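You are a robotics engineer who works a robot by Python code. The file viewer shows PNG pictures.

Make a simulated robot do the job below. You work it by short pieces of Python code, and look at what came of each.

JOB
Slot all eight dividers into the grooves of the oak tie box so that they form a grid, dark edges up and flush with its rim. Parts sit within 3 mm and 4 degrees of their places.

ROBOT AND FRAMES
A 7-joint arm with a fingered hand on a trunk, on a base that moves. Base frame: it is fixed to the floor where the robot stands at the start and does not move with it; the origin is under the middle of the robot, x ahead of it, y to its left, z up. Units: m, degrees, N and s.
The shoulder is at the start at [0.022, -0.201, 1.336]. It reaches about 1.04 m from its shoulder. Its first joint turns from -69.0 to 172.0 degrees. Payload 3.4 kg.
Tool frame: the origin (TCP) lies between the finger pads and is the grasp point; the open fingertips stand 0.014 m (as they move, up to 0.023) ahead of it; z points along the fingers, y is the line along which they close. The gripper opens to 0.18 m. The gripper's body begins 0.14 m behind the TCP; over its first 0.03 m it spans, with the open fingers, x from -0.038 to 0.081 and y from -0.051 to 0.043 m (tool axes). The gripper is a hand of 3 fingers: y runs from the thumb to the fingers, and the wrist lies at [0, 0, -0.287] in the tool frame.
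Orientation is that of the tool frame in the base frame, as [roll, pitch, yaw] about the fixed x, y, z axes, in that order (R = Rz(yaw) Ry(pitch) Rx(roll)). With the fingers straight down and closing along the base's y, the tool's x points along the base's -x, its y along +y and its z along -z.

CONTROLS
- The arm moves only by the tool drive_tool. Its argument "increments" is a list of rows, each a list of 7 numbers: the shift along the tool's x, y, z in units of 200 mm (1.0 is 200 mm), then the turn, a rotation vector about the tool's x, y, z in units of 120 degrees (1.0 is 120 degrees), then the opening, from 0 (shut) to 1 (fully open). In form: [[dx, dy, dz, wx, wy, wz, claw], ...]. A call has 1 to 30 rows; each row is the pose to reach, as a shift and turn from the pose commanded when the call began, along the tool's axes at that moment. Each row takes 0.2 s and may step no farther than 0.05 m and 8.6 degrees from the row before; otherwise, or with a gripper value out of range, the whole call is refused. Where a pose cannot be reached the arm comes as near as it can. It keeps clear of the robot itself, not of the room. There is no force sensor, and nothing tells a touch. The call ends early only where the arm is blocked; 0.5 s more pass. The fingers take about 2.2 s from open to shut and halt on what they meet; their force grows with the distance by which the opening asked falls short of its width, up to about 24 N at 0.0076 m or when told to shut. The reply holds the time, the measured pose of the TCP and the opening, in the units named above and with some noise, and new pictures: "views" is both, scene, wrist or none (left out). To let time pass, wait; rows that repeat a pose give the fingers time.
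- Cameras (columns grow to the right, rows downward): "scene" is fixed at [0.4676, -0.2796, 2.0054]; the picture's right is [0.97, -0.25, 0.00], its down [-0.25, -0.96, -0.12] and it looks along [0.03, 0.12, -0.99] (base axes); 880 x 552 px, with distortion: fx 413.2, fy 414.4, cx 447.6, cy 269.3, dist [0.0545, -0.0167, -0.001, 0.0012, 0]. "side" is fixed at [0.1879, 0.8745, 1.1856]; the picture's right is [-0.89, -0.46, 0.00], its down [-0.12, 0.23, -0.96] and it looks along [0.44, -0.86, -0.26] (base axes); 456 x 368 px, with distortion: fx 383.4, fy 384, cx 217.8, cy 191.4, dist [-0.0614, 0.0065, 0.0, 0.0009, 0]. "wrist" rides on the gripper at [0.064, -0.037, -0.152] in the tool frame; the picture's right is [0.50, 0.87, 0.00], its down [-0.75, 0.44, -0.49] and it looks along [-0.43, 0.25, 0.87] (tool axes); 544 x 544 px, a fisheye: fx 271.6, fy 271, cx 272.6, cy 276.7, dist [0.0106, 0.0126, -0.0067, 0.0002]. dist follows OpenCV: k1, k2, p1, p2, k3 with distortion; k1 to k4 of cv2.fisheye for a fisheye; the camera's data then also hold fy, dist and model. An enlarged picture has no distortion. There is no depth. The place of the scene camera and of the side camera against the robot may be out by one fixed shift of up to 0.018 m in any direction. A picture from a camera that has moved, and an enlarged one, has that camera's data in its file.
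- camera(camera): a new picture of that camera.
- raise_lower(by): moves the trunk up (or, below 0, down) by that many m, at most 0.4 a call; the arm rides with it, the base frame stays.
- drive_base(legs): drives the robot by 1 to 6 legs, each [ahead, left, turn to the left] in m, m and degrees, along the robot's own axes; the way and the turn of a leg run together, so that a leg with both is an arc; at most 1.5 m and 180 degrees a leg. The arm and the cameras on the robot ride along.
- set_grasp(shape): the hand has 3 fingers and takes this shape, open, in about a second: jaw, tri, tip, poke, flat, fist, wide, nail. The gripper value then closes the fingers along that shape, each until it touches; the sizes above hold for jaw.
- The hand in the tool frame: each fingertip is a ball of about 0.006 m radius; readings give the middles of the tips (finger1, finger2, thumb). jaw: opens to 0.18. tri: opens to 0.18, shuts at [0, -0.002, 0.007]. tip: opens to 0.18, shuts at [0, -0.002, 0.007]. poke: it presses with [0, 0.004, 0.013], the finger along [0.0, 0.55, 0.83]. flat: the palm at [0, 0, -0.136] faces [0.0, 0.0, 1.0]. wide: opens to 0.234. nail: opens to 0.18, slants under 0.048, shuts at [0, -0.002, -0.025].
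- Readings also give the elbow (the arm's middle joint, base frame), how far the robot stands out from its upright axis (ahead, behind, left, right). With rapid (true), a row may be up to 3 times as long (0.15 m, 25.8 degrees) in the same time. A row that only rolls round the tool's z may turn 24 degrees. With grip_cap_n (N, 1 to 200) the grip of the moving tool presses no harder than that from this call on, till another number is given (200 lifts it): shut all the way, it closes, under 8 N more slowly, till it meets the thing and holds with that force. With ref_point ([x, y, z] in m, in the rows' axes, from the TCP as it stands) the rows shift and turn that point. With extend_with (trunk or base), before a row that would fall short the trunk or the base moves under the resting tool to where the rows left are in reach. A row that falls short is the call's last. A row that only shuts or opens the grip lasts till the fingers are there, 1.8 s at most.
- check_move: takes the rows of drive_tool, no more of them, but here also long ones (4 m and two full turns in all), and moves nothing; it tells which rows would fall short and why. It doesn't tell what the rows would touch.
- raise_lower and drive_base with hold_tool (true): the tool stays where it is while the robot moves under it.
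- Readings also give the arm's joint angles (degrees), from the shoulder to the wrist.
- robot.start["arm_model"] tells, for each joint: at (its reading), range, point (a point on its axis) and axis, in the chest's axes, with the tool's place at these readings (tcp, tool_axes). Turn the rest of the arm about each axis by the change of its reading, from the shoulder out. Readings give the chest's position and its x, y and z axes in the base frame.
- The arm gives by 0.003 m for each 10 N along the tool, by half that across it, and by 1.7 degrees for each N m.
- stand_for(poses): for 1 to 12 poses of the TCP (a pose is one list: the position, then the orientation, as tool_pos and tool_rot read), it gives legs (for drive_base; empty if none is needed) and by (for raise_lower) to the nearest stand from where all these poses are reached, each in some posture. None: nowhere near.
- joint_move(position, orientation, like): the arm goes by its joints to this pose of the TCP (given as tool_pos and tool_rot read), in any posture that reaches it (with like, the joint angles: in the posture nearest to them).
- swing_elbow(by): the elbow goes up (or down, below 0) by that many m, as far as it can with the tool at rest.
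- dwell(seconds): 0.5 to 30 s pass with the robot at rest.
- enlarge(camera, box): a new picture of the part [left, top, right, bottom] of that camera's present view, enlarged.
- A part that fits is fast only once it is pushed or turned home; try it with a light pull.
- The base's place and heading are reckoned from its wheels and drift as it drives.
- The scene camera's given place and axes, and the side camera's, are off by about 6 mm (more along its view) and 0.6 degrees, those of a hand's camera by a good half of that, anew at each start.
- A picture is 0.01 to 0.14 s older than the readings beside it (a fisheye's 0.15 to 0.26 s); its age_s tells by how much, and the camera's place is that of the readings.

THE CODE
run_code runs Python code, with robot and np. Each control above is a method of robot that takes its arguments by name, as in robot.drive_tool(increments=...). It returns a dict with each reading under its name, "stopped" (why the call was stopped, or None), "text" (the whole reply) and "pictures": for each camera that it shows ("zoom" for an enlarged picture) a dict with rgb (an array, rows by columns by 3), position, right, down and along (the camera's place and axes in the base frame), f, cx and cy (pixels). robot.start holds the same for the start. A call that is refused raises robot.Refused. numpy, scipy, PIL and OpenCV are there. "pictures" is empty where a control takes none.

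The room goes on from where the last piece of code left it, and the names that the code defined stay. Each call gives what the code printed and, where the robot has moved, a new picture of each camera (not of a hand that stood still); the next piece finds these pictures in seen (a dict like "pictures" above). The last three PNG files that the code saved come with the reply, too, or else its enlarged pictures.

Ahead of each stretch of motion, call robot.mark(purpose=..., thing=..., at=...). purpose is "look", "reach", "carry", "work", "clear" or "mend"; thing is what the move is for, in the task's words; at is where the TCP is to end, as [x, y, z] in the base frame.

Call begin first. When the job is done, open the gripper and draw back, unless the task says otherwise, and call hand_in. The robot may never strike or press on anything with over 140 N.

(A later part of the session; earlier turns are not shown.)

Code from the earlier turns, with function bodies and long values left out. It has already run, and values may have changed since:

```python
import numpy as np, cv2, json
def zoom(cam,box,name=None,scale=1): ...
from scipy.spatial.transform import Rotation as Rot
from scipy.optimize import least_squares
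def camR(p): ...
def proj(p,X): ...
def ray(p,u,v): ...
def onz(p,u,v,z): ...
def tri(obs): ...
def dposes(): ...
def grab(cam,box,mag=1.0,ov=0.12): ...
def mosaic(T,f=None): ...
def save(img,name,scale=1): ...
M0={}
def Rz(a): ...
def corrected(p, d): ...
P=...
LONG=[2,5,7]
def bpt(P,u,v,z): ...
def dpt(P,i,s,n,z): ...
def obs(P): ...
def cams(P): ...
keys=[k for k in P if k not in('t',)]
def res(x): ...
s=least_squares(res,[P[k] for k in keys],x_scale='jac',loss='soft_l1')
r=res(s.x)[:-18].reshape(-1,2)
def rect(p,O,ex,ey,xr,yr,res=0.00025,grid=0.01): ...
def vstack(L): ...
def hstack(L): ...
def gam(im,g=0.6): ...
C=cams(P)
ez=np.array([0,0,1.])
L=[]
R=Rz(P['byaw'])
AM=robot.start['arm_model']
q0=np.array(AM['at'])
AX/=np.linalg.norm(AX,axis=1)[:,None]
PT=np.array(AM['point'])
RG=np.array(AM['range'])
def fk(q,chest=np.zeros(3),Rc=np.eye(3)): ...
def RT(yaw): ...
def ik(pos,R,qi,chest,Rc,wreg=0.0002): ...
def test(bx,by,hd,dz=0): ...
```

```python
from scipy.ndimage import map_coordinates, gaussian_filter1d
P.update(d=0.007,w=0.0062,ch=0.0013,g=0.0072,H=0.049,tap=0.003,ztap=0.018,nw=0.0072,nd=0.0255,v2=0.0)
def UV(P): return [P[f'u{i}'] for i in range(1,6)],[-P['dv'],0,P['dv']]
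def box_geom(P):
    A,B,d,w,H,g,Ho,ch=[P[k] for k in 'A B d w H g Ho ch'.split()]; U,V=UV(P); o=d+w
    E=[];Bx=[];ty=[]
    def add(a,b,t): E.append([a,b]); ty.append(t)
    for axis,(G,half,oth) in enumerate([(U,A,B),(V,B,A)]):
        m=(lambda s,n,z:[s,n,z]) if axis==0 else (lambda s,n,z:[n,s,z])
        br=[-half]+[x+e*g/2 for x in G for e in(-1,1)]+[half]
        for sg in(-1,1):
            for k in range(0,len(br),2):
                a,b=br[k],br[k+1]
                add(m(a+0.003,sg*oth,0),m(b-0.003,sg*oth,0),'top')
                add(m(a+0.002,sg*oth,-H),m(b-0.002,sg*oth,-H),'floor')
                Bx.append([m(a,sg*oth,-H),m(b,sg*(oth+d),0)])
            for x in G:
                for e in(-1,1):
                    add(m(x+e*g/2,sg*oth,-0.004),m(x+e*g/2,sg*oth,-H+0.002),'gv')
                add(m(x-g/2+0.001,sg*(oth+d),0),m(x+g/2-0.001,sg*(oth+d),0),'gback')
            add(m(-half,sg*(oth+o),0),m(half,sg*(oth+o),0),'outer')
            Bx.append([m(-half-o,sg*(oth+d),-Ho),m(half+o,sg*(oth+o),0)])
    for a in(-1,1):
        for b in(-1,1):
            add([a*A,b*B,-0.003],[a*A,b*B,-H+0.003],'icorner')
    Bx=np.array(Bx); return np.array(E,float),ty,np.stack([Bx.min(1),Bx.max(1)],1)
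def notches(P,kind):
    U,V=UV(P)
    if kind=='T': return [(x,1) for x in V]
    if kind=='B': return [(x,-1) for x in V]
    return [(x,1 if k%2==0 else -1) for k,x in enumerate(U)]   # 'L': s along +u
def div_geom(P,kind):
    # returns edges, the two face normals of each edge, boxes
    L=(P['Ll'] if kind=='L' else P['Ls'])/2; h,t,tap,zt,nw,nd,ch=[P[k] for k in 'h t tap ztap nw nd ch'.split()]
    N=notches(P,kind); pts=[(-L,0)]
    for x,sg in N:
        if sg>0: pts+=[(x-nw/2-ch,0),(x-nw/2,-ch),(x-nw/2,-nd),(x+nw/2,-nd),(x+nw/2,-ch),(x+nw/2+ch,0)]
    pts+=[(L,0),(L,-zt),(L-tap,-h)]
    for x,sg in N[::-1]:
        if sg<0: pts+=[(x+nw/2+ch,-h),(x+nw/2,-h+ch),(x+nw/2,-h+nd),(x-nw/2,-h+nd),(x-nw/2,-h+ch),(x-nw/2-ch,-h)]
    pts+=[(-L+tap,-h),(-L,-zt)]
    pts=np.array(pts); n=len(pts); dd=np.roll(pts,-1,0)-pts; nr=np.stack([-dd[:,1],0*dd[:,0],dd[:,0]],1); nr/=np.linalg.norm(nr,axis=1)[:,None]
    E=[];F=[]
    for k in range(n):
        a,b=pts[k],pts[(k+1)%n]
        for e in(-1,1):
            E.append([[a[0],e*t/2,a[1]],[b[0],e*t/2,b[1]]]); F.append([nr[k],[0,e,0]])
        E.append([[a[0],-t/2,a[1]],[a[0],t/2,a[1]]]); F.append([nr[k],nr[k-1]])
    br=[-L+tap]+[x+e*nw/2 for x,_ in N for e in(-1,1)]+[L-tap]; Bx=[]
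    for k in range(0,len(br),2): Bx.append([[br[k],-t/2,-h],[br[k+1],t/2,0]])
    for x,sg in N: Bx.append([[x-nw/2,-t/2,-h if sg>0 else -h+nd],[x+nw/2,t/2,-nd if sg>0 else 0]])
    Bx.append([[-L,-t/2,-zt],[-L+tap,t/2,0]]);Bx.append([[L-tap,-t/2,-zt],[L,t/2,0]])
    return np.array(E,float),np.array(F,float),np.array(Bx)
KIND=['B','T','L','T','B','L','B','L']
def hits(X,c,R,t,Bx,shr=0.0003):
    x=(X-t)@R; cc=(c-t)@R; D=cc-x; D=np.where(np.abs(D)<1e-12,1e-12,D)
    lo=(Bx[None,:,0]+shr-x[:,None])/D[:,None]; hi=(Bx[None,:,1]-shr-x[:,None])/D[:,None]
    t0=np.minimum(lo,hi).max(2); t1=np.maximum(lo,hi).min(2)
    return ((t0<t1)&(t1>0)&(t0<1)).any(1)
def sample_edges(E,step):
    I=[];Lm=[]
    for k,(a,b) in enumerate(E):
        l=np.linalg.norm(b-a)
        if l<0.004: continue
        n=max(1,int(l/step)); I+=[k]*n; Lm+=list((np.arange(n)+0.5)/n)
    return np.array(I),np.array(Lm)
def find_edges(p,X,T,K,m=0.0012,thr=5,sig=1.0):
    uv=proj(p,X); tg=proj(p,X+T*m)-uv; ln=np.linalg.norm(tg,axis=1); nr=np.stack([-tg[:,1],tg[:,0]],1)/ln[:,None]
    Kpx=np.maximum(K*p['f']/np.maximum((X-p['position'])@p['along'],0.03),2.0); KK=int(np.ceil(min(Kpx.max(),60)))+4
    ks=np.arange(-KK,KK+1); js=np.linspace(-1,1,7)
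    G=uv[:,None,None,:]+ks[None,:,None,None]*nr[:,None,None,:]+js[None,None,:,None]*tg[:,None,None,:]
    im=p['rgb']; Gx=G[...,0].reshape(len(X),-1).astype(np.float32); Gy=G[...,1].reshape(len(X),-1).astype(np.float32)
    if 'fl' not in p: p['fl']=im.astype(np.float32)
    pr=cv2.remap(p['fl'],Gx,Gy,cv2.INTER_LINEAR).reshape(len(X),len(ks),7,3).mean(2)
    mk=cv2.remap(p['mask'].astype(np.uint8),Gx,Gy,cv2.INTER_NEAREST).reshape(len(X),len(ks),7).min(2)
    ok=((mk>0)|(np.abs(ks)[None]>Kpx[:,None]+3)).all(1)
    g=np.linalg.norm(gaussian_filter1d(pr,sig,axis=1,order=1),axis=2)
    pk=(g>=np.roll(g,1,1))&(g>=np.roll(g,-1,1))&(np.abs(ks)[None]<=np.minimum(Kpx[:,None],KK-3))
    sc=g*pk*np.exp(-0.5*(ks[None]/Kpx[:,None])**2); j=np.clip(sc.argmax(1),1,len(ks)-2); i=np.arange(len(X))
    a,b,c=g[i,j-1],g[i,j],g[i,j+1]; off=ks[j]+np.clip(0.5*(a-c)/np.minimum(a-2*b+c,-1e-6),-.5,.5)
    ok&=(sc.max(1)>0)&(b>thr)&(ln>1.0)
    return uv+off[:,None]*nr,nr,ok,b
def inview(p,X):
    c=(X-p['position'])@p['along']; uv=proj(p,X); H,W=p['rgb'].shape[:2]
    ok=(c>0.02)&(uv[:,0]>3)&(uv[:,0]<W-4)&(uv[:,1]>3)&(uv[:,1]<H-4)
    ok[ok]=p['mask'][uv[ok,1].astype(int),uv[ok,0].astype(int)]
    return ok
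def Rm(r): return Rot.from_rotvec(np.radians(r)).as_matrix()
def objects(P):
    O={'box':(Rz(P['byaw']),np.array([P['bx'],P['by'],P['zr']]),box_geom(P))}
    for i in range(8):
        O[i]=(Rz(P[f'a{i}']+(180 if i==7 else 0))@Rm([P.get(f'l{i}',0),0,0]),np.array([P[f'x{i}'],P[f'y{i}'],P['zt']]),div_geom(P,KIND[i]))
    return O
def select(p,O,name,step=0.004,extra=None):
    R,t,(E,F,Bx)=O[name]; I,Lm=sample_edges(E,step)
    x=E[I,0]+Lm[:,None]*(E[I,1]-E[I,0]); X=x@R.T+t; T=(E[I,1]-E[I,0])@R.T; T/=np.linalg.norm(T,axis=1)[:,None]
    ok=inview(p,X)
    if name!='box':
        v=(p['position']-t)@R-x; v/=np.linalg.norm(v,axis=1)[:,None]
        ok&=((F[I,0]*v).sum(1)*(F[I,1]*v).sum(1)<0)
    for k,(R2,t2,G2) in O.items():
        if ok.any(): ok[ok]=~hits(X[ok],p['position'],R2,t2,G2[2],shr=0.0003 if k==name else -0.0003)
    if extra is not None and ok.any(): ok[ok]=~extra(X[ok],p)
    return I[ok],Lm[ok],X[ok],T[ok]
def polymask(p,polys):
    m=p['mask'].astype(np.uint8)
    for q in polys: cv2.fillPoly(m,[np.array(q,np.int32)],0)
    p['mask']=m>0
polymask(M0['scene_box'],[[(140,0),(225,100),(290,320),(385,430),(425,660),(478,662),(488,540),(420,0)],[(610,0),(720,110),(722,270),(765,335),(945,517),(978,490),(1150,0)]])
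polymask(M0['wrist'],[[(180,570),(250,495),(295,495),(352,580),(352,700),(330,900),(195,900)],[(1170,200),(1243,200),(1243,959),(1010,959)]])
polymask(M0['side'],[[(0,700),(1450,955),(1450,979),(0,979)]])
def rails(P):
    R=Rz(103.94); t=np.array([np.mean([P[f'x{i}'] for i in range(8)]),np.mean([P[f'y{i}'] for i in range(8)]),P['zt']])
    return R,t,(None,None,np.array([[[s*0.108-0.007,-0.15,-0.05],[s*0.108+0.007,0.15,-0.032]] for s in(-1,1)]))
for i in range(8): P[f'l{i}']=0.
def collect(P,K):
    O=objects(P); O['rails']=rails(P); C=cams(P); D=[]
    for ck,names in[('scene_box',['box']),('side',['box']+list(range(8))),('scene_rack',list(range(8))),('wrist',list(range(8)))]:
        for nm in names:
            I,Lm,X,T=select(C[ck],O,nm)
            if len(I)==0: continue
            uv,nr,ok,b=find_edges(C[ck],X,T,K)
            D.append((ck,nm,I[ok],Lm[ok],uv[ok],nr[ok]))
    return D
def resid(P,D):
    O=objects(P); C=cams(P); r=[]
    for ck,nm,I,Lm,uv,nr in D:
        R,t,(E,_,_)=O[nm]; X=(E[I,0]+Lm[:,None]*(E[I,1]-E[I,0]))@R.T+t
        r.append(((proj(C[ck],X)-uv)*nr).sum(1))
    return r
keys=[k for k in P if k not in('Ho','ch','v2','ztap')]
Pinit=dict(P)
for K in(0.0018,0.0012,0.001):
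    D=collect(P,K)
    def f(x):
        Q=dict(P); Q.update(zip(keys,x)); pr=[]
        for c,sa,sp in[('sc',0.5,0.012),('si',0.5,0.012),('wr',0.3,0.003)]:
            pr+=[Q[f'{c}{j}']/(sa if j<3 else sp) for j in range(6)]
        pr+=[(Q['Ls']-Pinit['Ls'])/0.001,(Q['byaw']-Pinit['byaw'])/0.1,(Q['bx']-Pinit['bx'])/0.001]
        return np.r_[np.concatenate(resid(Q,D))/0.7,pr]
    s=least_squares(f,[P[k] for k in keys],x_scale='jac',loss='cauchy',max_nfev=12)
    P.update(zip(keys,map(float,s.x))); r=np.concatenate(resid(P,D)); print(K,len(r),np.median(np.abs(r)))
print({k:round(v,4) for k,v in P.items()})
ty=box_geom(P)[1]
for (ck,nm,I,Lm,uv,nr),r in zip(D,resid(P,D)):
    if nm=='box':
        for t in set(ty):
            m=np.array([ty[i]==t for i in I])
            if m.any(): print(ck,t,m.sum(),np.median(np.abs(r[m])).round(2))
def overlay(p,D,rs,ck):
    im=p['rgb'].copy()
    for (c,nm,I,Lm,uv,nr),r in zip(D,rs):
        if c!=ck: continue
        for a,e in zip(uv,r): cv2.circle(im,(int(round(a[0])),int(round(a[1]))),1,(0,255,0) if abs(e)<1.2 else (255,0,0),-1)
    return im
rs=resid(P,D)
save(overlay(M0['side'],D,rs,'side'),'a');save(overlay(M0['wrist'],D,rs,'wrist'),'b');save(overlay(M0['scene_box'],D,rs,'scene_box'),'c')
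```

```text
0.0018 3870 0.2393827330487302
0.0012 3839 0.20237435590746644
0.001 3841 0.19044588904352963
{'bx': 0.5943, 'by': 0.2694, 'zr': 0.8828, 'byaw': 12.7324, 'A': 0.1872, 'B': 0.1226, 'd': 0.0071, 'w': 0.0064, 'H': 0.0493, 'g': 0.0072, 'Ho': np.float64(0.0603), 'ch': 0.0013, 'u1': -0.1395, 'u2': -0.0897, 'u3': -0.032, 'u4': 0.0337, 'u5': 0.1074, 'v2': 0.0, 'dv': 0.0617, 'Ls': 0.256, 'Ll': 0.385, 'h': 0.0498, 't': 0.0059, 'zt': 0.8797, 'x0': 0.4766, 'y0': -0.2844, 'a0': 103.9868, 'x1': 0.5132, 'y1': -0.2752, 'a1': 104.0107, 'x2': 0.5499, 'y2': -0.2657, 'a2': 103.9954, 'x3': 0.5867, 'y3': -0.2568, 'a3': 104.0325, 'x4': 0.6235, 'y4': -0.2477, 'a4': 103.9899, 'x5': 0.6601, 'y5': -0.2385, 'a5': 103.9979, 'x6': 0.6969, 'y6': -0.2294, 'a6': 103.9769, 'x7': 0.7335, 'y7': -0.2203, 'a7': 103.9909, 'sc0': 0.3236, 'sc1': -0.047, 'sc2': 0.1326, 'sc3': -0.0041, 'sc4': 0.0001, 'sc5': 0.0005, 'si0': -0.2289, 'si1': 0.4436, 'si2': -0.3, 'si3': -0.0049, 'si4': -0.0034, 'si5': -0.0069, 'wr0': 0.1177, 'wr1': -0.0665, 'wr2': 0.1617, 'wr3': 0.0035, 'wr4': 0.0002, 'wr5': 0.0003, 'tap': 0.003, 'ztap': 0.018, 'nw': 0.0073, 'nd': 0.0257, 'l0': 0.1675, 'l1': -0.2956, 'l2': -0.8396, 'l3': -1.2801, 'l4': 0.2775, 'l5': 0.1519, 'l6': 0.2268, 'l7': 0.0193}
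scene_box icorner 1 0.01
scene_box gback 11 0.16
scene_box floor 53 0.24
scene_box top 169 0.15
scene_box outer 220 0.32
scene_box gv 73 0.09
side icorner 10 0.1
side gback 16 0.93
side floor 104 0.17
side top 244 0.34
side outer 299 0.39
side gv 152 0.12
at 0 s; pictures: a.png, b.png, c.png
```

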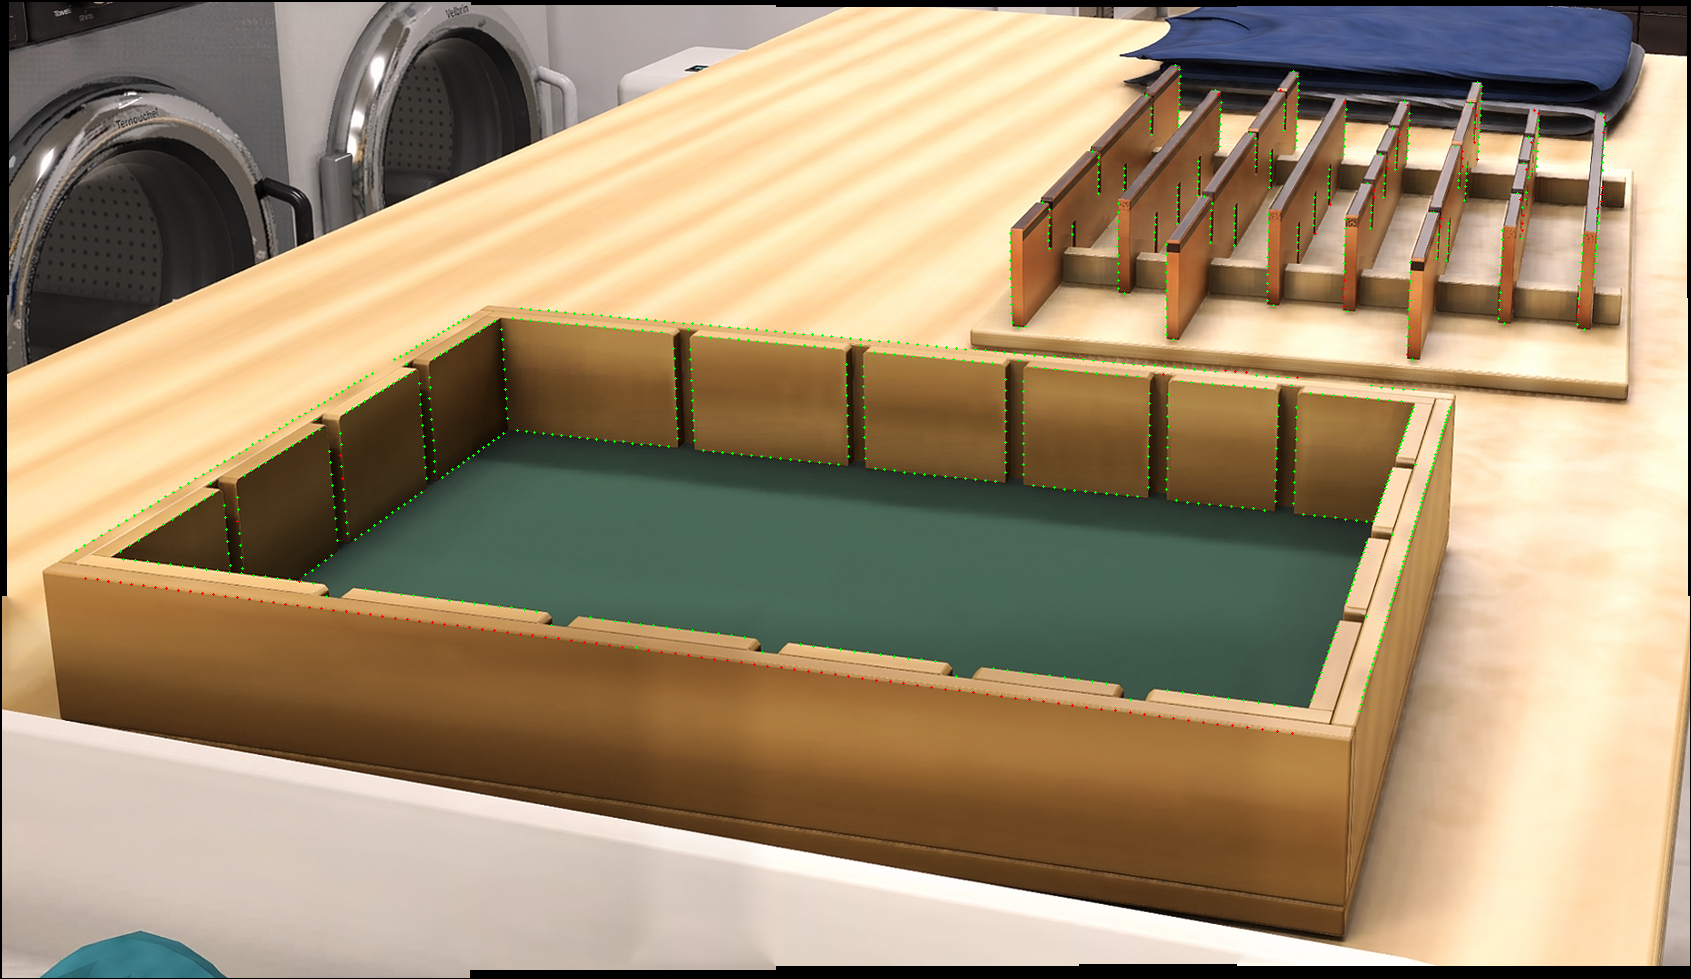

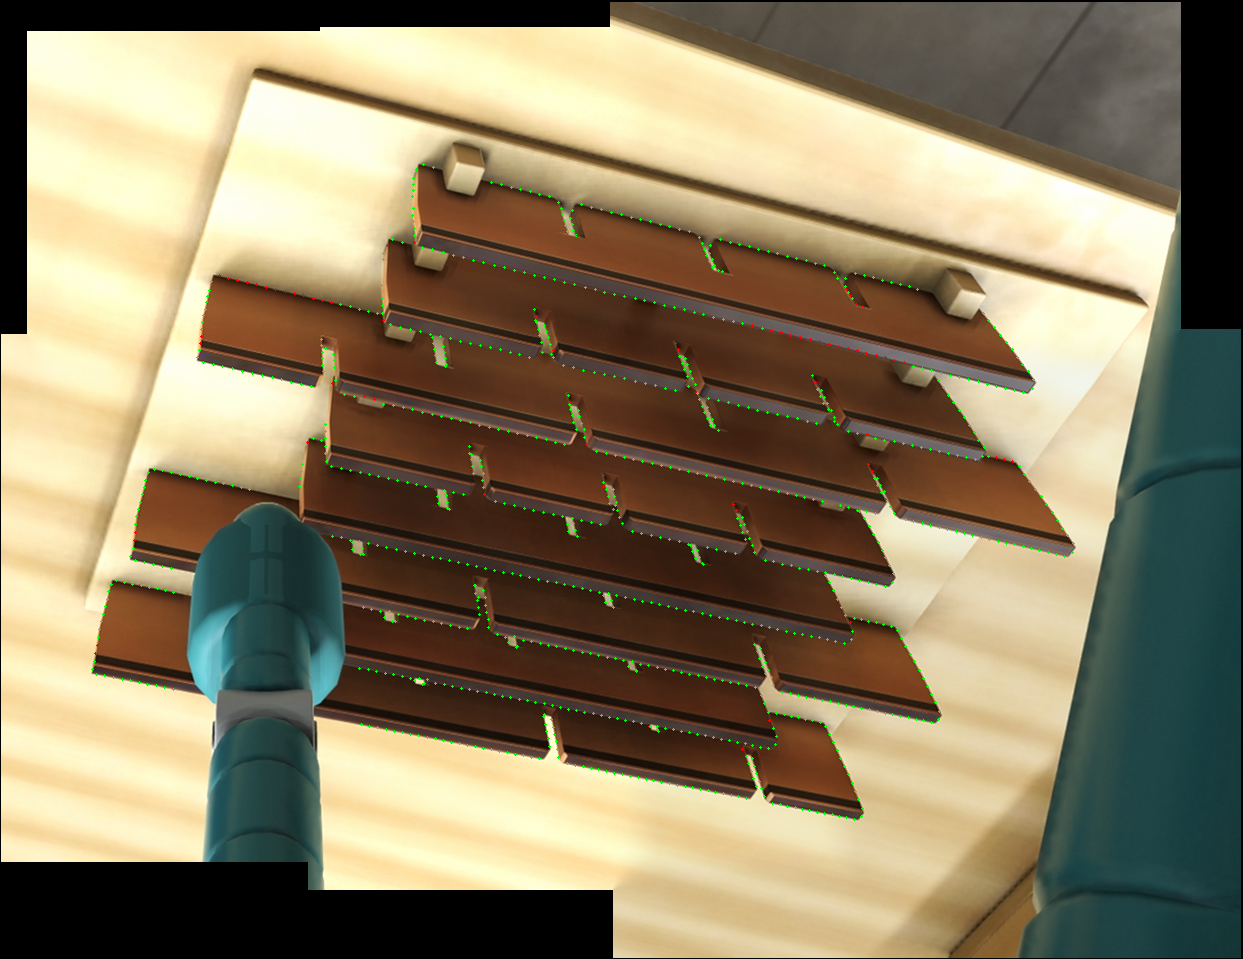

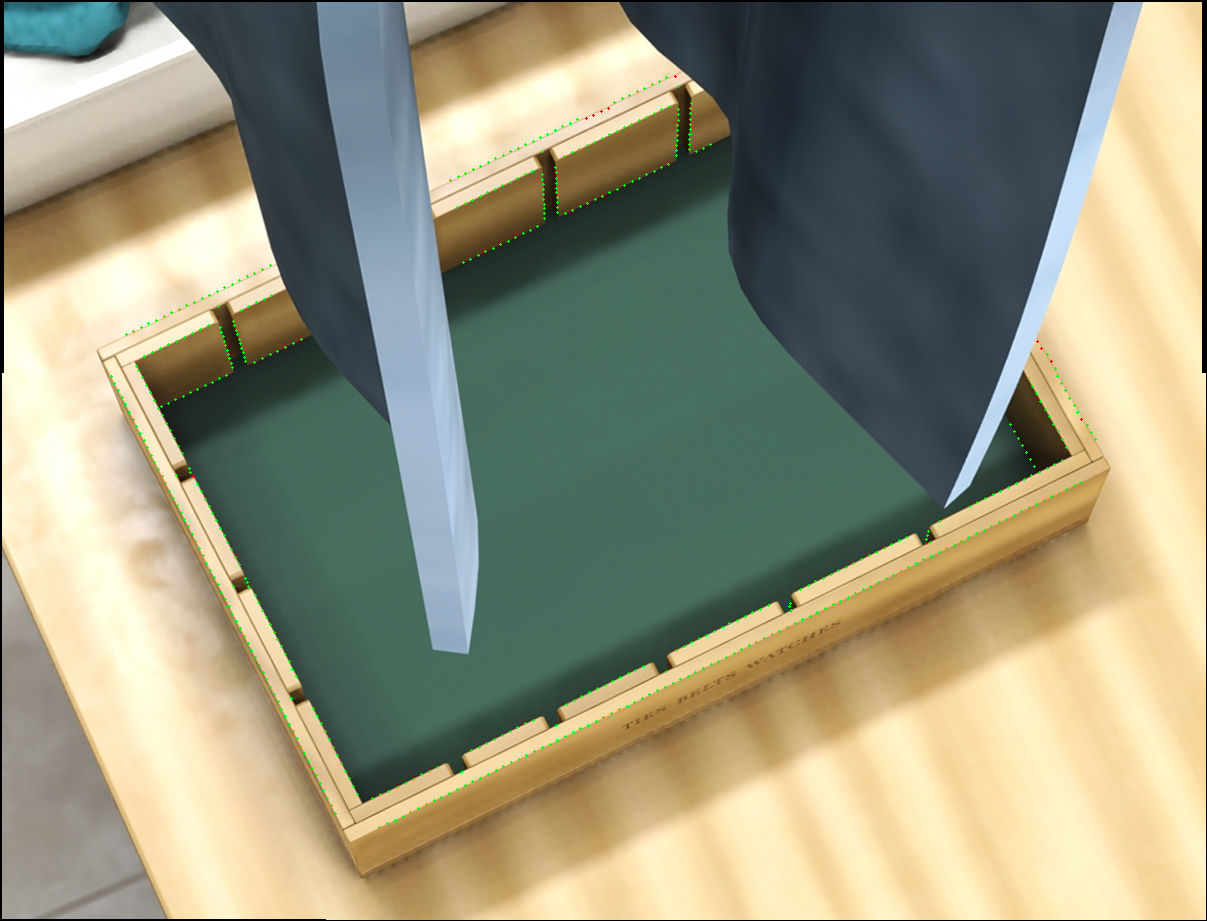

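```python
th=np.radians(10.1); V=np.array([[np.sin(th),-(1-np.cos(th))],[1-np.cos(th),np.sin(th)]])/th
a,l=np.linalg.solve(V,[0.035+0.002,0.22-0.002]); print(a,l)
robot.mark(purpose='reach',thing='first short divider with top notches',at=[0.465,-0.28,1.155])
r=robot.drive_base(legs=[[float(a),float(l),10.1]]); print(r['text'])
```

```text
0.056118468506722065 0.2141740482977995
time_s: 2.3
tool_pos: [0.4696, -0.2743, 1.1555]
tool_rot: [-179.9, -0.1, -169.9]
finger_gap: 0.1801
shape: jaw
fingertips: [[0.0837, 0.0484, 0.0072], [-0.0827, 0.0478, 0.0066], [-0.0004, -0.0957, 0.007]]
joint angles: [63.0, 103.5, -49.4, 119.7, 102.0, -99.0, -70.7]
elbow: [0.117, -0.3528, 1.3841]
trunk travel left (down, up): [-0.442, 0.1]
robot x, y, heading: [0.0433, 0.2212, 10.0]
stands out: [0.428, 0.29, 0.258, 0.67]
chest position: [0.0436, 0.2153, 1.3358]
chest axes: [[0.9844, 0.176, -0.0067], [-0.176, 0.9844, 0.006], [0.0077, -0.0047, 1.0]]
at 2 s; pictures: scene, wrist, side
```

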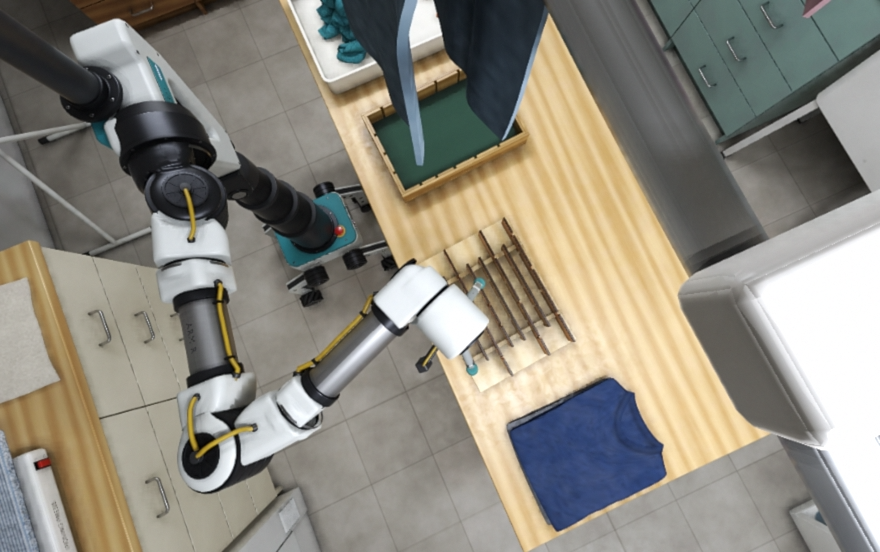

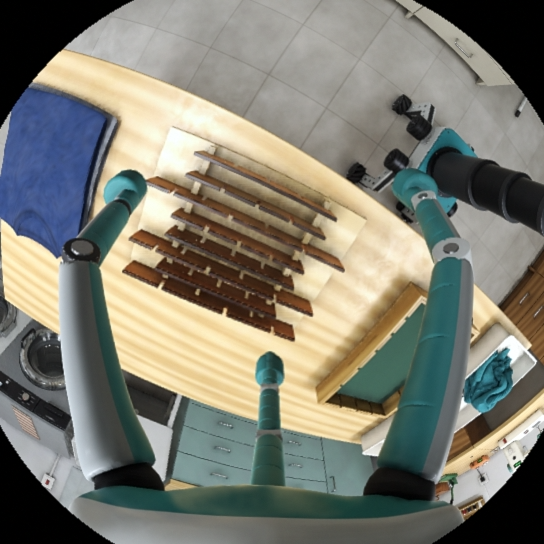

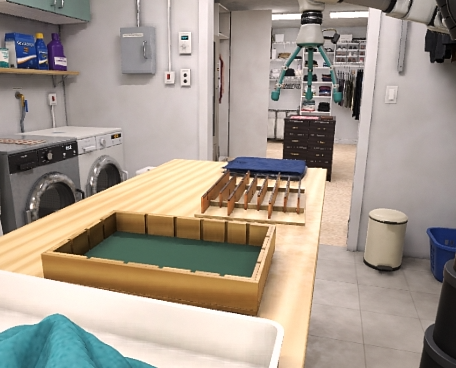

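```python
r1=r
T=grab('wrist',[115,120,440,430],mag=1.3)
print(np.std([t['position'] for t in T],0),np.std([t['along'] for t in T],0))
W1=mosaic(T)
c=robot.camera(camera='wrist'); print(c.keys(), c['text'])
Sh=mosaic(grab('side',[270,20,345,115])); Sc=mosaic(grab('scene',[440,270,520,385]))
save(W1['rgb'],'a',0.8); save(hstack([Sh['rgb'],Sc['rgb']]),'b')
print(W1['rgb'].shape,Sh['rgb'].shape,Sc['rgb'].shape)
```

```text
[0. 0. 0.] [0. 0. 0.]
dict_keys(['stopped', 'text', 'taken', 'pictures']) taken
(1548, 1597, 3) (577, 457, 3) (684, 880, 3)
at 2 s; pictures: a.png, b.png
```

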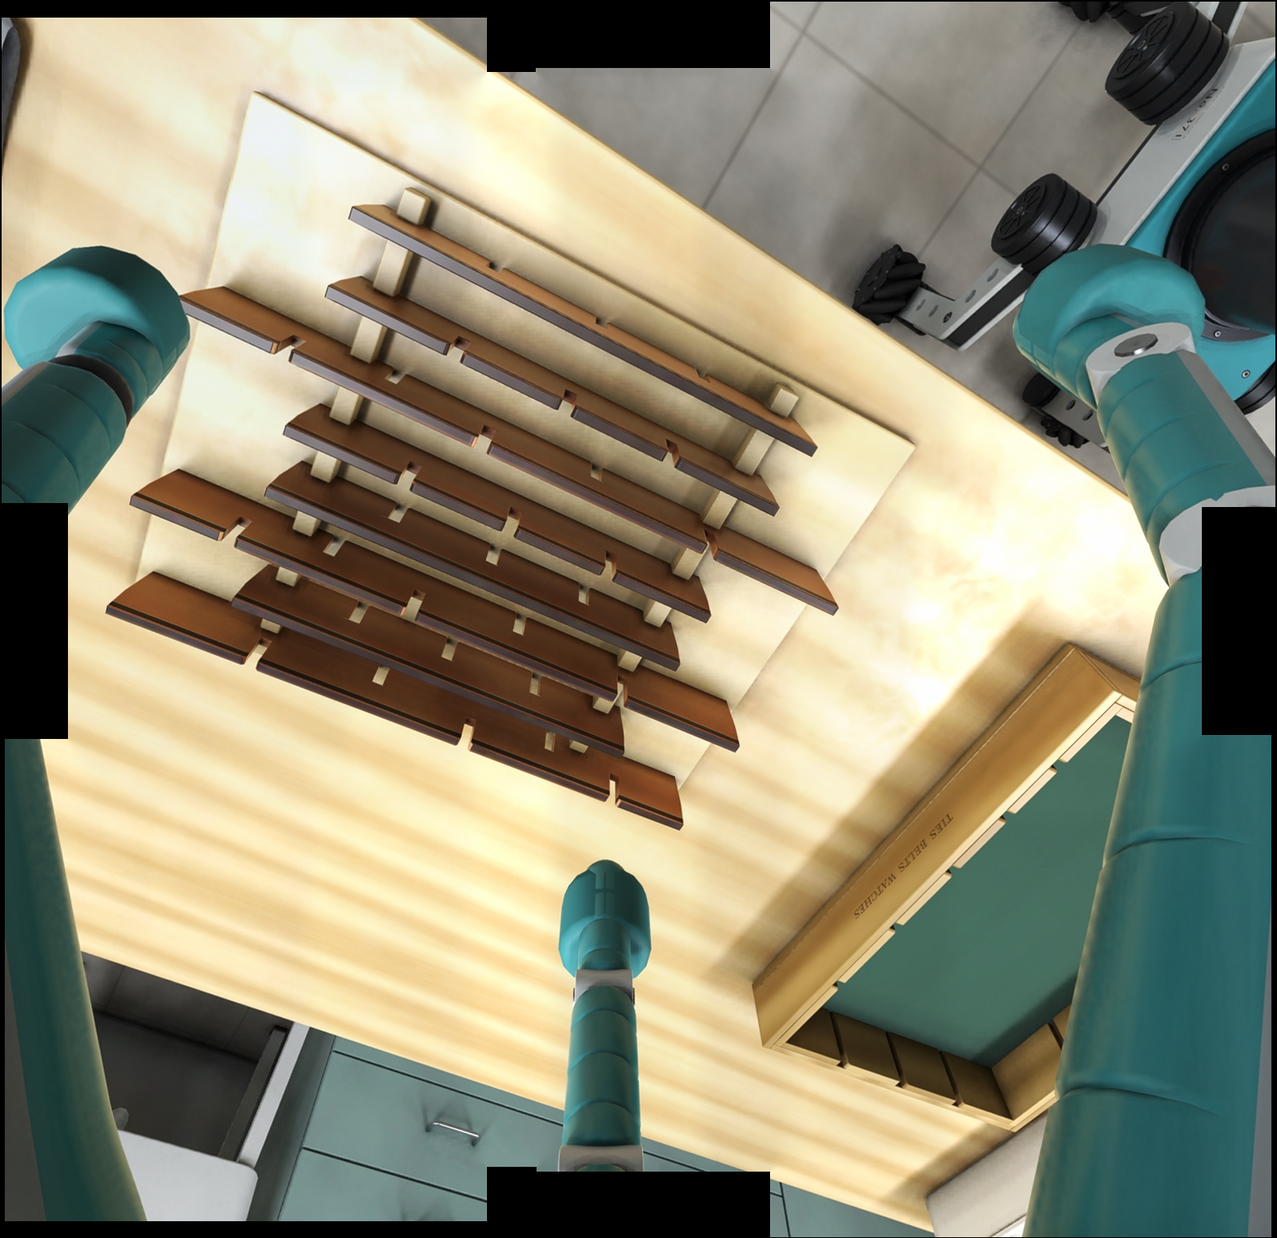

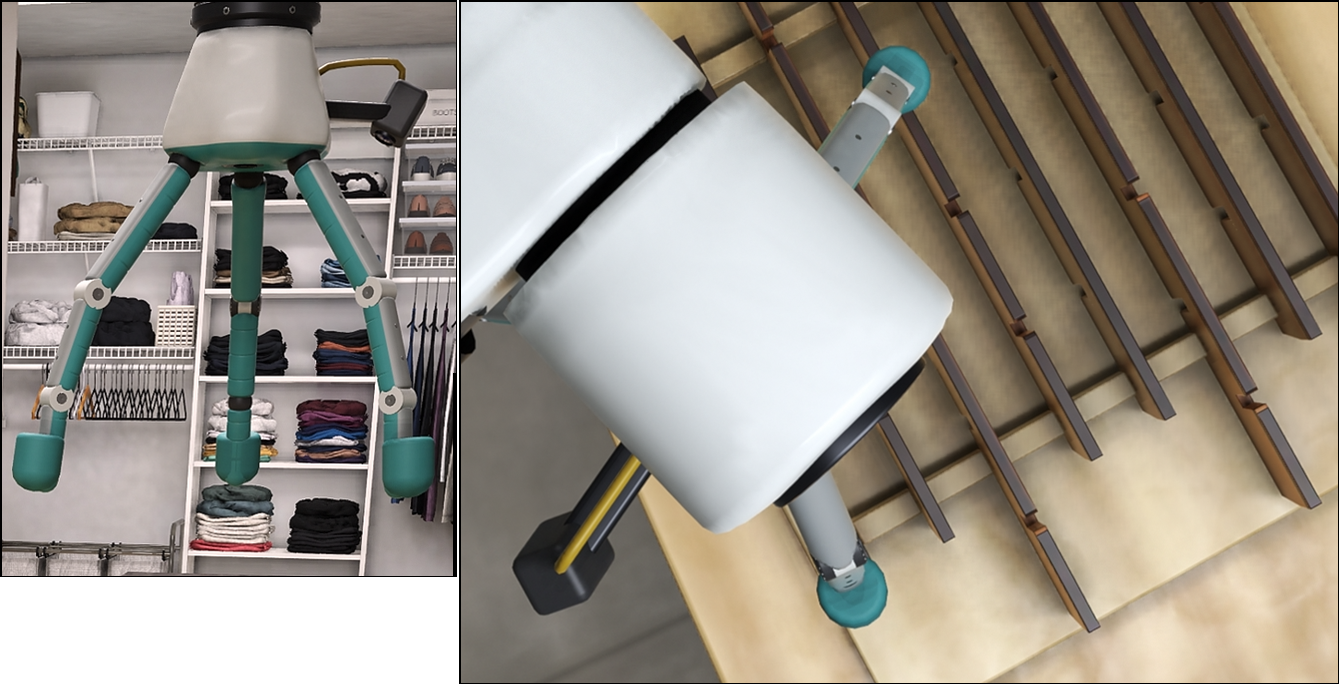

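```python
def pose_of(r): return Rot.from_euler('xyz',r['tool_rot'],degrees=True).as_matrix(),np.array(r['tool_pos'])
def gcam(c): return np.array([P[f'{c}{j}'] for j in range(6)])
def fitcam(p,O,names,d0,Ks=(0.006,0.003,0.0015,0.001),extra=None):
    d=np.array(d0,float)
    for K in Ks:
        q=corrected(p,d); XX=[];UVs=[];NR=[]
        for nm in names:
            I,Lm,X,T=select(q,O,nm,extra=extra)
            if len(I)==0: continue
            uv,nr,ok,b=find_edges(q,X,T,K); XX.append(X[ok]);UVs.append(uv[ok]);NR.append(nr[ok])
        X=np.vstack(XX);uv=np.vstack(UVs);nr=np.vstack(NR)
        f=lambda d:((proj(corrected(p,d),X)-uv)*nr).sum(1)
        s=least_squares(f,d,loss='cauchy',f_scale=0.7*K/0.001,x_scale=[1,1,1,.01,.01,.01]); d=s.x
    r=f(d); return d,uv,r
O=objects(P); O['rails']=rails(P)
# coarse start from a few points
pts=[(dpt(P,0,1,-1,0),(812,456)),(dpt(P,0,-1,-1,0),(348,216)),(dpt(P,7,1,-1,0),(681,830)),(dpt(P,7,-1,-1,0),(106,612)),(dpt(P,2,1,-1,0),(835,615)),(bpt(P,P['A']+.0135,-P['B']-.0135,0),(762,1046)),(bpt(P,P['A'],P['B'],0),(1010,1119))]
s=least_squares(lambda d:np.r_[np.ravel([proj(corrected(W1,d),X)[0]-np.array(uv)/0.8 for X,uv in pts]),d[:3]/0.5,d[3:]/0.01],np.zeros(6)); print(s.x,s.fun[:14])
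d1,uv,rr=fitcam(W1,O,['box']+list(range(8)),s.x,Ks=(0.002,0.0015,0.001)); print(d1,len(rr),np.median(np.abs(rr)))
Rt,pt=pose_of(r1); tips=np.array(r1['fingertips'])@Rt.T+pt
ims=[]
for p,dd in[(Sh,gcam('si')),(Sc,gcam('sc')),(W1,d1)]:
    q=corrected(p,dd); im=p['rgb'].copy()
    tw=(tips-W1['position'])@Rm(d1[:3]).T+W1['position']+d1[3:]
    for X in tw:
        u=proj(q,X)[0]; cv2.circle(im,(int(u[0]),int(u[1])),int(0.006*q['f']/((X-q['position'])@q['along'])),(255,0,0),1)
    ims.append(im)
save(hstack(ims[:2]),'a',1.2); save(ims[2],'b',0.7)
```

```text
[ 0.3806 -0.066   0.3343  0.0008 -0.0101 -0.001 ] [ 1.2257  0.4301  1.1586  0.8465 -2.0987 -0.9666 -1.4643 -0.3505 -0.889   0.1419 -0.5459 -0.8328  2.5332  0.0664]
[ 0.2575 -0.0299  0.2011 -0.0001 -0.0088 -0.0007] 1872 0.2269792590811998
at 2 s; pictures: a.png, b.png
```

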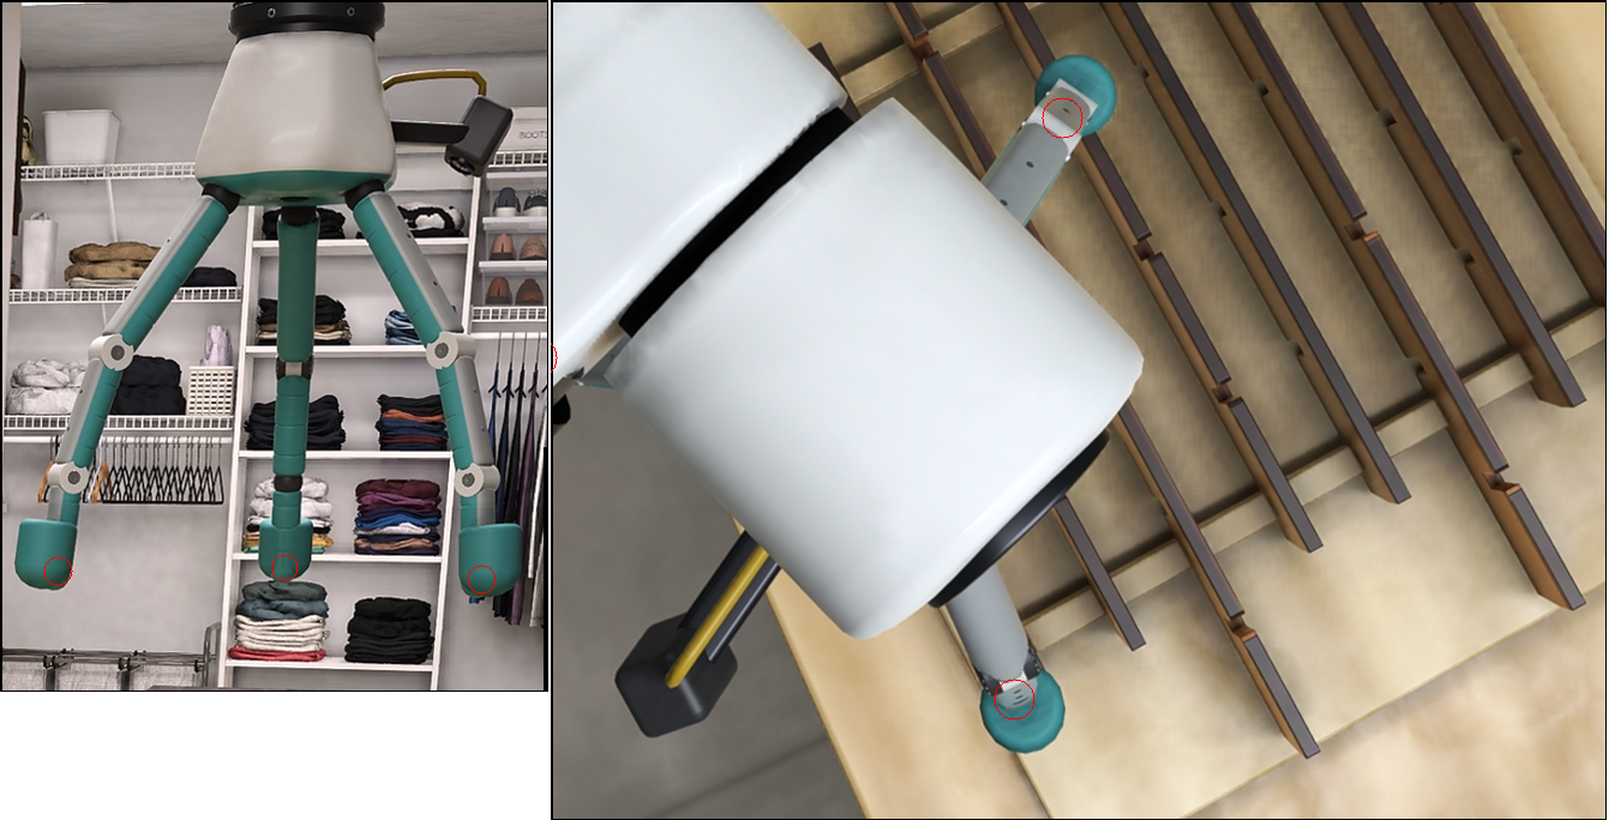

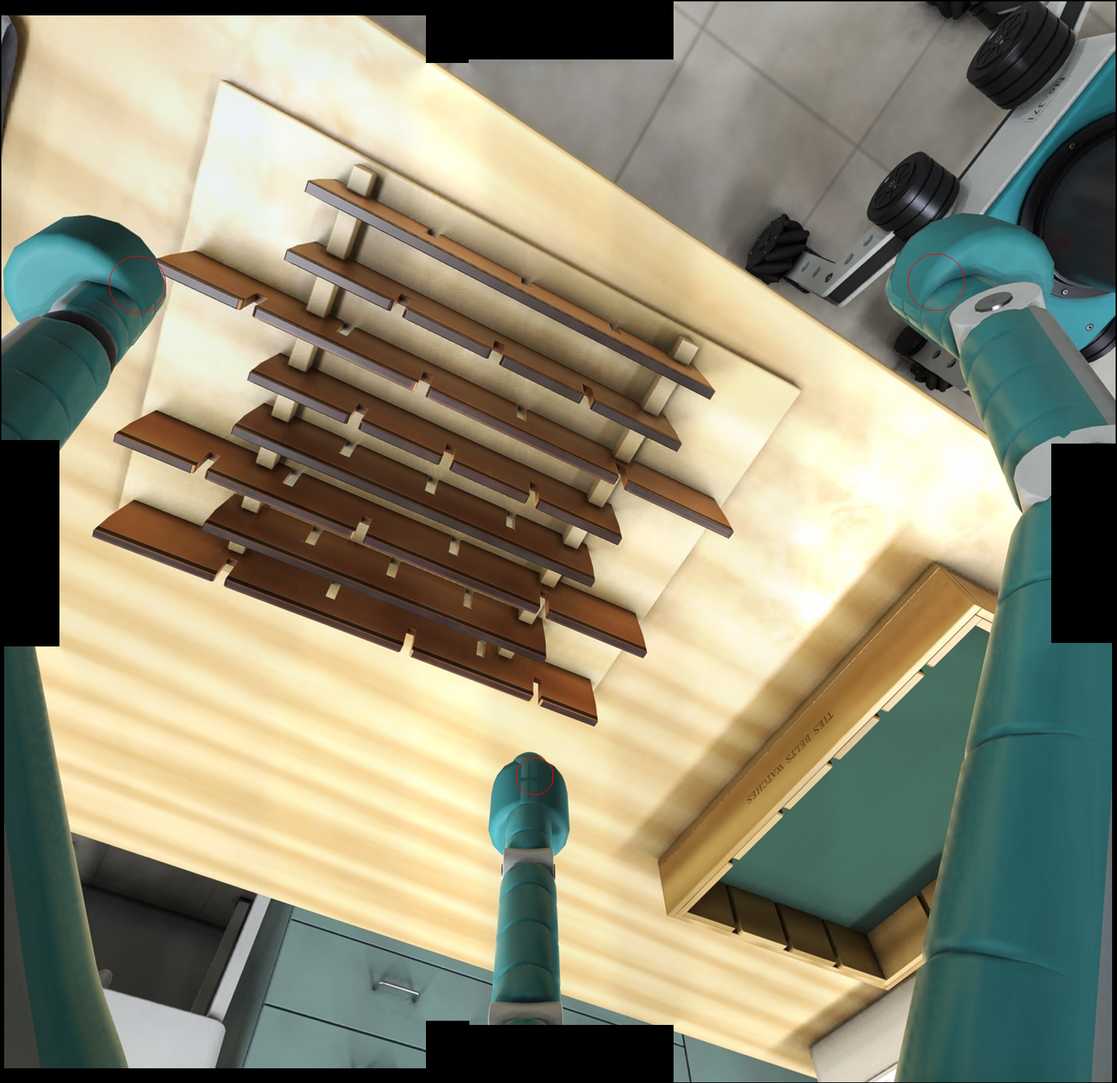

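```python
from scipy.spatial.transform import Slerp
CMD={'R':pose_of(r1)[0],'p':pose_of(r1)[1],'c':1.0}
LOG=[]
def plan(wps,acc=0.4):
    """wps: list of dict(p,R,c,v(max m per row),blend). Returns rows as poses."""
    Ps=[CMD['p']]+[np.array(w['p'],float) for w in wps]; Rs=[CMD['R']]; Cs=[CMD['c']]
    for w in wps: Rs.append(w.get('R',Rs[-1])); Cs.append(w.get('c',Cs[-1]))
    n=len(wps); tt=np.linspace(0,n,400*n+1); k=np.minimum(tt.astype(int),n-1); fr=tt-k; Ps=np.array(Ps)
    X=Ps[k]+fr[:,None]*(Ps[k+1]-Ps[k])
    ln=np.linalg.norm(np.diff(Ps,axis=0),axis=1)
    for j in range(1,n):
        b=wps[j-1].get('blend',0)
        if b>0:
            fa=min(b/ln[j-1],0.5 if j>1 else 1); fb=min(b/ln[j],0.5 if j<n-1 else 1)
            m=(tt>=j-fa)&(tt<=j+fb); u=np.where(tt[m]<j,0.5*(tt[m]-(j-fa))/fa,0.5+0.5*(tt[m]-j)/fb)[:,None]
            A_=Ps[j]+fa*(Ps[j-1]-Ps[j]); B_=Ps[j]+fb*(Ps[j+1]-Ps[j]); X[m]=(1-u)**2*A_+2*u*(1-u)*Ps[j]+u*u*B_
    sl=Slerp(np.arange(n+1),Rot.from_matrix(np.array(Rs))); Rr=sl(tt); Cc=np.interp(tt,np.arange(n+1),Cs)
    dp=np.linalg.norm(np.diff(X,axis=0),axis=1); da=np.degrees((Rr[:-1].inv()*Rr[1:]).magnitude())
    ds=np.maximum(np.maximum(dp/0.047,da/8.1),1e-7)
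    vm=np.minimum(1,np.array([w.get('v',0.047) for w in wps])[k[:-1]]/np.maximum(dp/ds,1e-9))
    v=np.r_[0,np.minimum(vm[:-1],vm[1:]),0]
    for i in range(1,len(v)): v[i]=min(v[i],np.sqrt(v[i-1]**2+2*acc*ds[i-1]))
    for i in range(len(v)-2,-1,-1): v[i]=min(v[i],np.sqrt(v[i+1]**2+2*acc*ds[i]))
    t=np.r_[0,np.cumsum(2*ds/(v[:-1]+v[1:]))]; N=max(1,int(np.ceil(t[-1]-0.02)))
    tq=np.interp(np.arange(1,N+1)*t[-1]/N,t,tt)
    return [(sl(q).as_matrix(),np.array([np.interp(q,tt,X[:,a]) for a in range(3)]),float(np.interp(q,tt,Cc))) for q in tq]
def torows(poses):
    return [[*map(float,CMD['R'].T@(p-CMD['p'])/0.2),*map(float,Rot.from_matrix(CMD['R'].T@R).as_rotvec(degrees=True)/120),float(np.clip(c,0,1))] for R,p,c in poses]
def run(poses,**kw):
    global last
    for i in range(0,len(poses),30):
        ch=poses[i:i+30]; last=robot.drive_tool(increments=torows(ch),**kw)
        CMD.update(R=ch[-1][0],p=ch[-1][1],c=ch[-1][2]); Rm_,pm=pose_of(last)
        LOG.append((dict(CMD),{k:v for k,v in last.items() if k!='pictures'}))
        print('t',last['time_s'],'rows',len(ch),'stopped',last['stopped'],'pos',last['tool_pos'],'rot',last['tool_rot'],'gap',last['finger_gap'],'\n  meas-cmd mm',np.round((pm-CMD['p'])*1000,1),'deg',np.round(Rot.from_matrix(Rm_@CMD['R'].T).as_rotvec(degrees=True),2),'q',last['joint angles'],'\n  tips',last['fingertips'])
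        if last['stopped']: print(last['text']); break
    return last
def check(poses):
    print(robot.check_move(increments=torows(poses[:30]))['text'])
OFF=np.array([-0.001,0.008,0.002])   # robot frame = fit frame + OFF
def graspW(i,s,ztcp,yp=-0.0045):
    R=RT(P[f'a{i}']); return R,np.array([P[f'x{i}'],P[f'y{i}'],P['zt']+ztcp])+R[:,0]*s-R[:,1]*yp
R,p=graspW(1,0.031,0.032); p=p+OFF
ps=plan([dict(p=p+[0,0,0.03],R=R,c=0.148,blend=0.03),dict(p=p,v=0.02)])
for k,(a,b,c) in enumerate(ps): ps[k]=(a,b,max(0.148,1-(k+1)*0.1))
check(ps); print(len(ps),p)
robot.mark(purpose='reach',thing='first short divider with top notches',at=[float(x) for x in p-[0,0,0.042]])
r2=run(ps)
```

```text
every row is in reach
fingertips at the last pose, as now bent (base frame): [[0.534, -0.144, 0.908], [0.574, -0.305, 0.908], [0.414, -0.259, 0.908]]
15 [ 0.5091 -0.2361  0.9137]
t 6.5 rows 15 stopped None pos [0.5067, -0.2365, 0.9161] rot [180.0, 0.1, 104.2] gap 0.0262 
  meas-cmd mm [-2.4 -0.4  2.4] deg [-0.1  -0.02  0.19] q [44.8, 92.8, -67.0, 117.4, 80.6, -69.2, 22.9] 
  tips [[0.0173, 0.0087, 0.0072], [-0.0155, 0.0085, 0.0072], [-0.0003, -0.0206, 0.0067]]
at 6 s; pictures: scene, wrist, side
```

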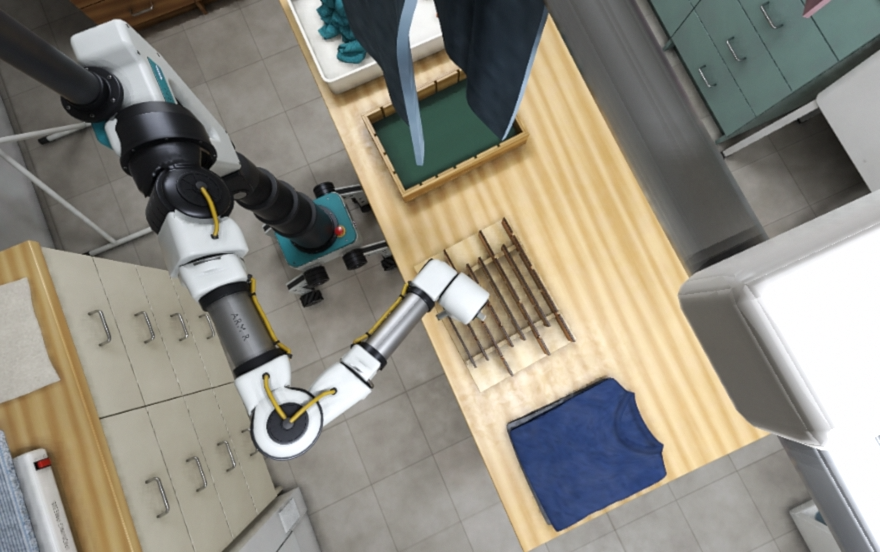

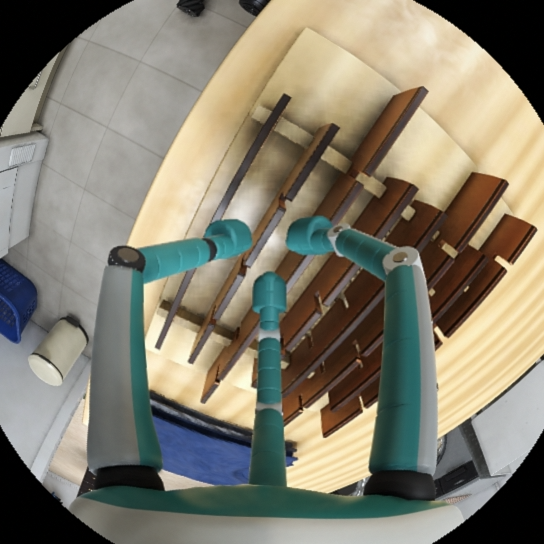

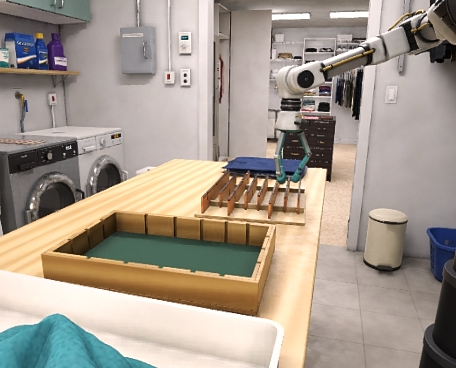

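```python
def mosaic_fish(T,f=900):
    half=int(f*1.12); N=2*half
    xs=(np.arange(N)-half)/f; gx,gy=np.meshgrid(xs,xs); th=np.hypot(gx,gy); k=np.where(th>1e-9,np.tan(np.minimum(th,1.45))/np.maximum(th,1e-9),1)
    gx=(gx*k).astype(np.float32); gy=(gy*k).astype(np.float32)
    acc=np.zeros((N,N,3),np.float32); ws=np.zeros((N,N),np.float32)
    for t in T:
        h,w=t['rgb'].shape[:2]; mx=gx*t['f']+t['cx']; my=gy*t['f']+t['cy']
        wt=np.clip(np.minimum(np.minimum(mx,w-1-mx),np.minimum(my,h-1-my))-1,0,40)**2*(t['f']/1000)**4
        ys,xs_=np.nonzero(wt>0)
        if len(ys)==0: continue
        sl=(slice(ys.min(),ys.max()+1),slice(xs_.min(),xs_.max()+1))
        src=t['rgb'].astype(np.float32)
        a=cv2.remap(src,mx[sl].astype(np.float32),my[sl].astype(np.float32),cv2.INTER_CUBIC,borderMode=cv2.BORDER_REPLICATE)
        acc[sl]+=a*wt[sl][...,None]; ws[sl]+=wt[sl]
    img=np.clip(acc/np.maximum(ws,1e-6)[...,None],0,255).astype(np.uint8)
    ys,xs_=np.nonzero(ws>0.01); sl=(slice(ys.min(),ys.max()+1),slice(xs_.min(),xs_.max()+1))
    o={k:np.mean([t[k] for t in T],0) for k in ('position','right','down','along')}
    o.update(rgb=np.ascontiguousarray(img[sl]),f=f,cx=half-xs_.min(),cy=half-ys.min(),mask=ws[sl]>0.01,model='fisheye',dist=np.zeros(4))
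    return o
T=grab('wrist',[140,70,460,430],mag=1.2); print([round(t['f']) for t in T])
W2=mosaic_fish(T)
cw=robot.camera(camera='wrist')['pictures']['wrist']
print(W2['position'],cw['position'],r2['pictures'].get('wrist',{}).get('position'))
Rt,pt=pose_of(r2); print(Rt.T@(W2['position']-pt), pose_of(r1)[0].T@(W1['position']-pose_of(r1)[1]))
CAPS=None
def handmask(p,toolR,toolp,tips):
    caps=[]
    for tp in tips:
        tp=np.array(tp); e=np.r_[tp[:2]/np.linalg.norm(tp[:2]),0]; r=np.linalg.norm(tp[:2])
        caps+=[(tp+e*0.006+[0,0,-0.004],tp+e*0.006+[0,0,-0.014],0.0155),(tp+[0,0,-0.015],tp+e*0.003+[0,0,-0.036],0.010),(tp+e*0.003+[0,0,-0.036],e*0.040+[0,0,-0.072],0.011),(e*0.040+[0,0,-0.072],e*0.030+[0,0,-0.14],0.012)]
    caps+=[(np.array([0,0,-0.175]),np.array([0,0,-0.30]),0.045)]
    def f(X,p):
        x=(X-toolp)@toolR; c=(p['position']-toolp)@toolR; D=x-c; L=np.linalg.norm(D,axis=1); D/=L[:,None]; out=np.zeros(len(X),bool)
        for a,b,r in caps:
            for s in np.linspace(0,1,max(2,int(np.linalg.norm(b-a)/r*3))):
                q=a+s*(b-a)-c; t=np.clip(D@q,0,L); out|=np.linalg.norm(D*t[:,None]-q,axis=1)<r
        return out
    return f
d2,uv,rr=fitcam(W2,O,list(range(8)),d1,Ks=(0.004,0.003,0.002,0.001,0.0006),extra=handmask(W2,Rt,pt-OFF,r2['fingertips'])); print(d2,len(rr),np.median(np.abs(rr)))
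im=W2['rgb'].copy()
for a,e in zip(uv,rr): cv2.circle(im,(int(round(a[0])),int(round(a[1]))),1,(0,255,0) if abs(e)<1.2 else (255,0,0),-1)
Sh2=mosaic(grab('side',[250,125,325,215]))
tips=np.array(r2['fingertips'])@Rt.T+pt; tw=(tips-W2['position'])@Rm(d2[:3]).T+W2['position']+d2[3:]
im2=cv2.resize(Sh2['rgb'],None,fx=2,fy=2,interpolation=cv2.INTER_CUBIC)
for X in tw:
    q=corrected(W2,d2); u=proj(q,X)[0]; cv2.circle(im,(int(u[0]),int(u[1])),int(0.006*q['f']/np.linalg.norm(X-q['position'])),(255,0,0),1)
    q=corrected(Sh2,gcam('si')); u=proj(q,X)[0]*2+0.5; cv2.circle(im2,(int(u[0]),int(u[1])),int(2*0.006*q['f']/((X-q['position'])@q['along'])),(255,0,0),1)
save(im,'a'); save(im2,'b')
```

```text
[816, 932, 849, 687, 1133, 1236, 1172, 924, 1206, 1320, 1250, 1012, 1040, 1145, 1070, 858]
[ 0.4537 -0.1821  1.0666] [ 0.4537 -0.1821  1.0666] None
[ 0.0655 -0.038  -0.1506] [ 0.0639 -0.0369 -0.1511]
[-0.3452  2.6945 -0.0668  0.0087 -0.0061  0.0172] 206 0.6963928242002526
at 6 s; pictures: a.png, b.png
```

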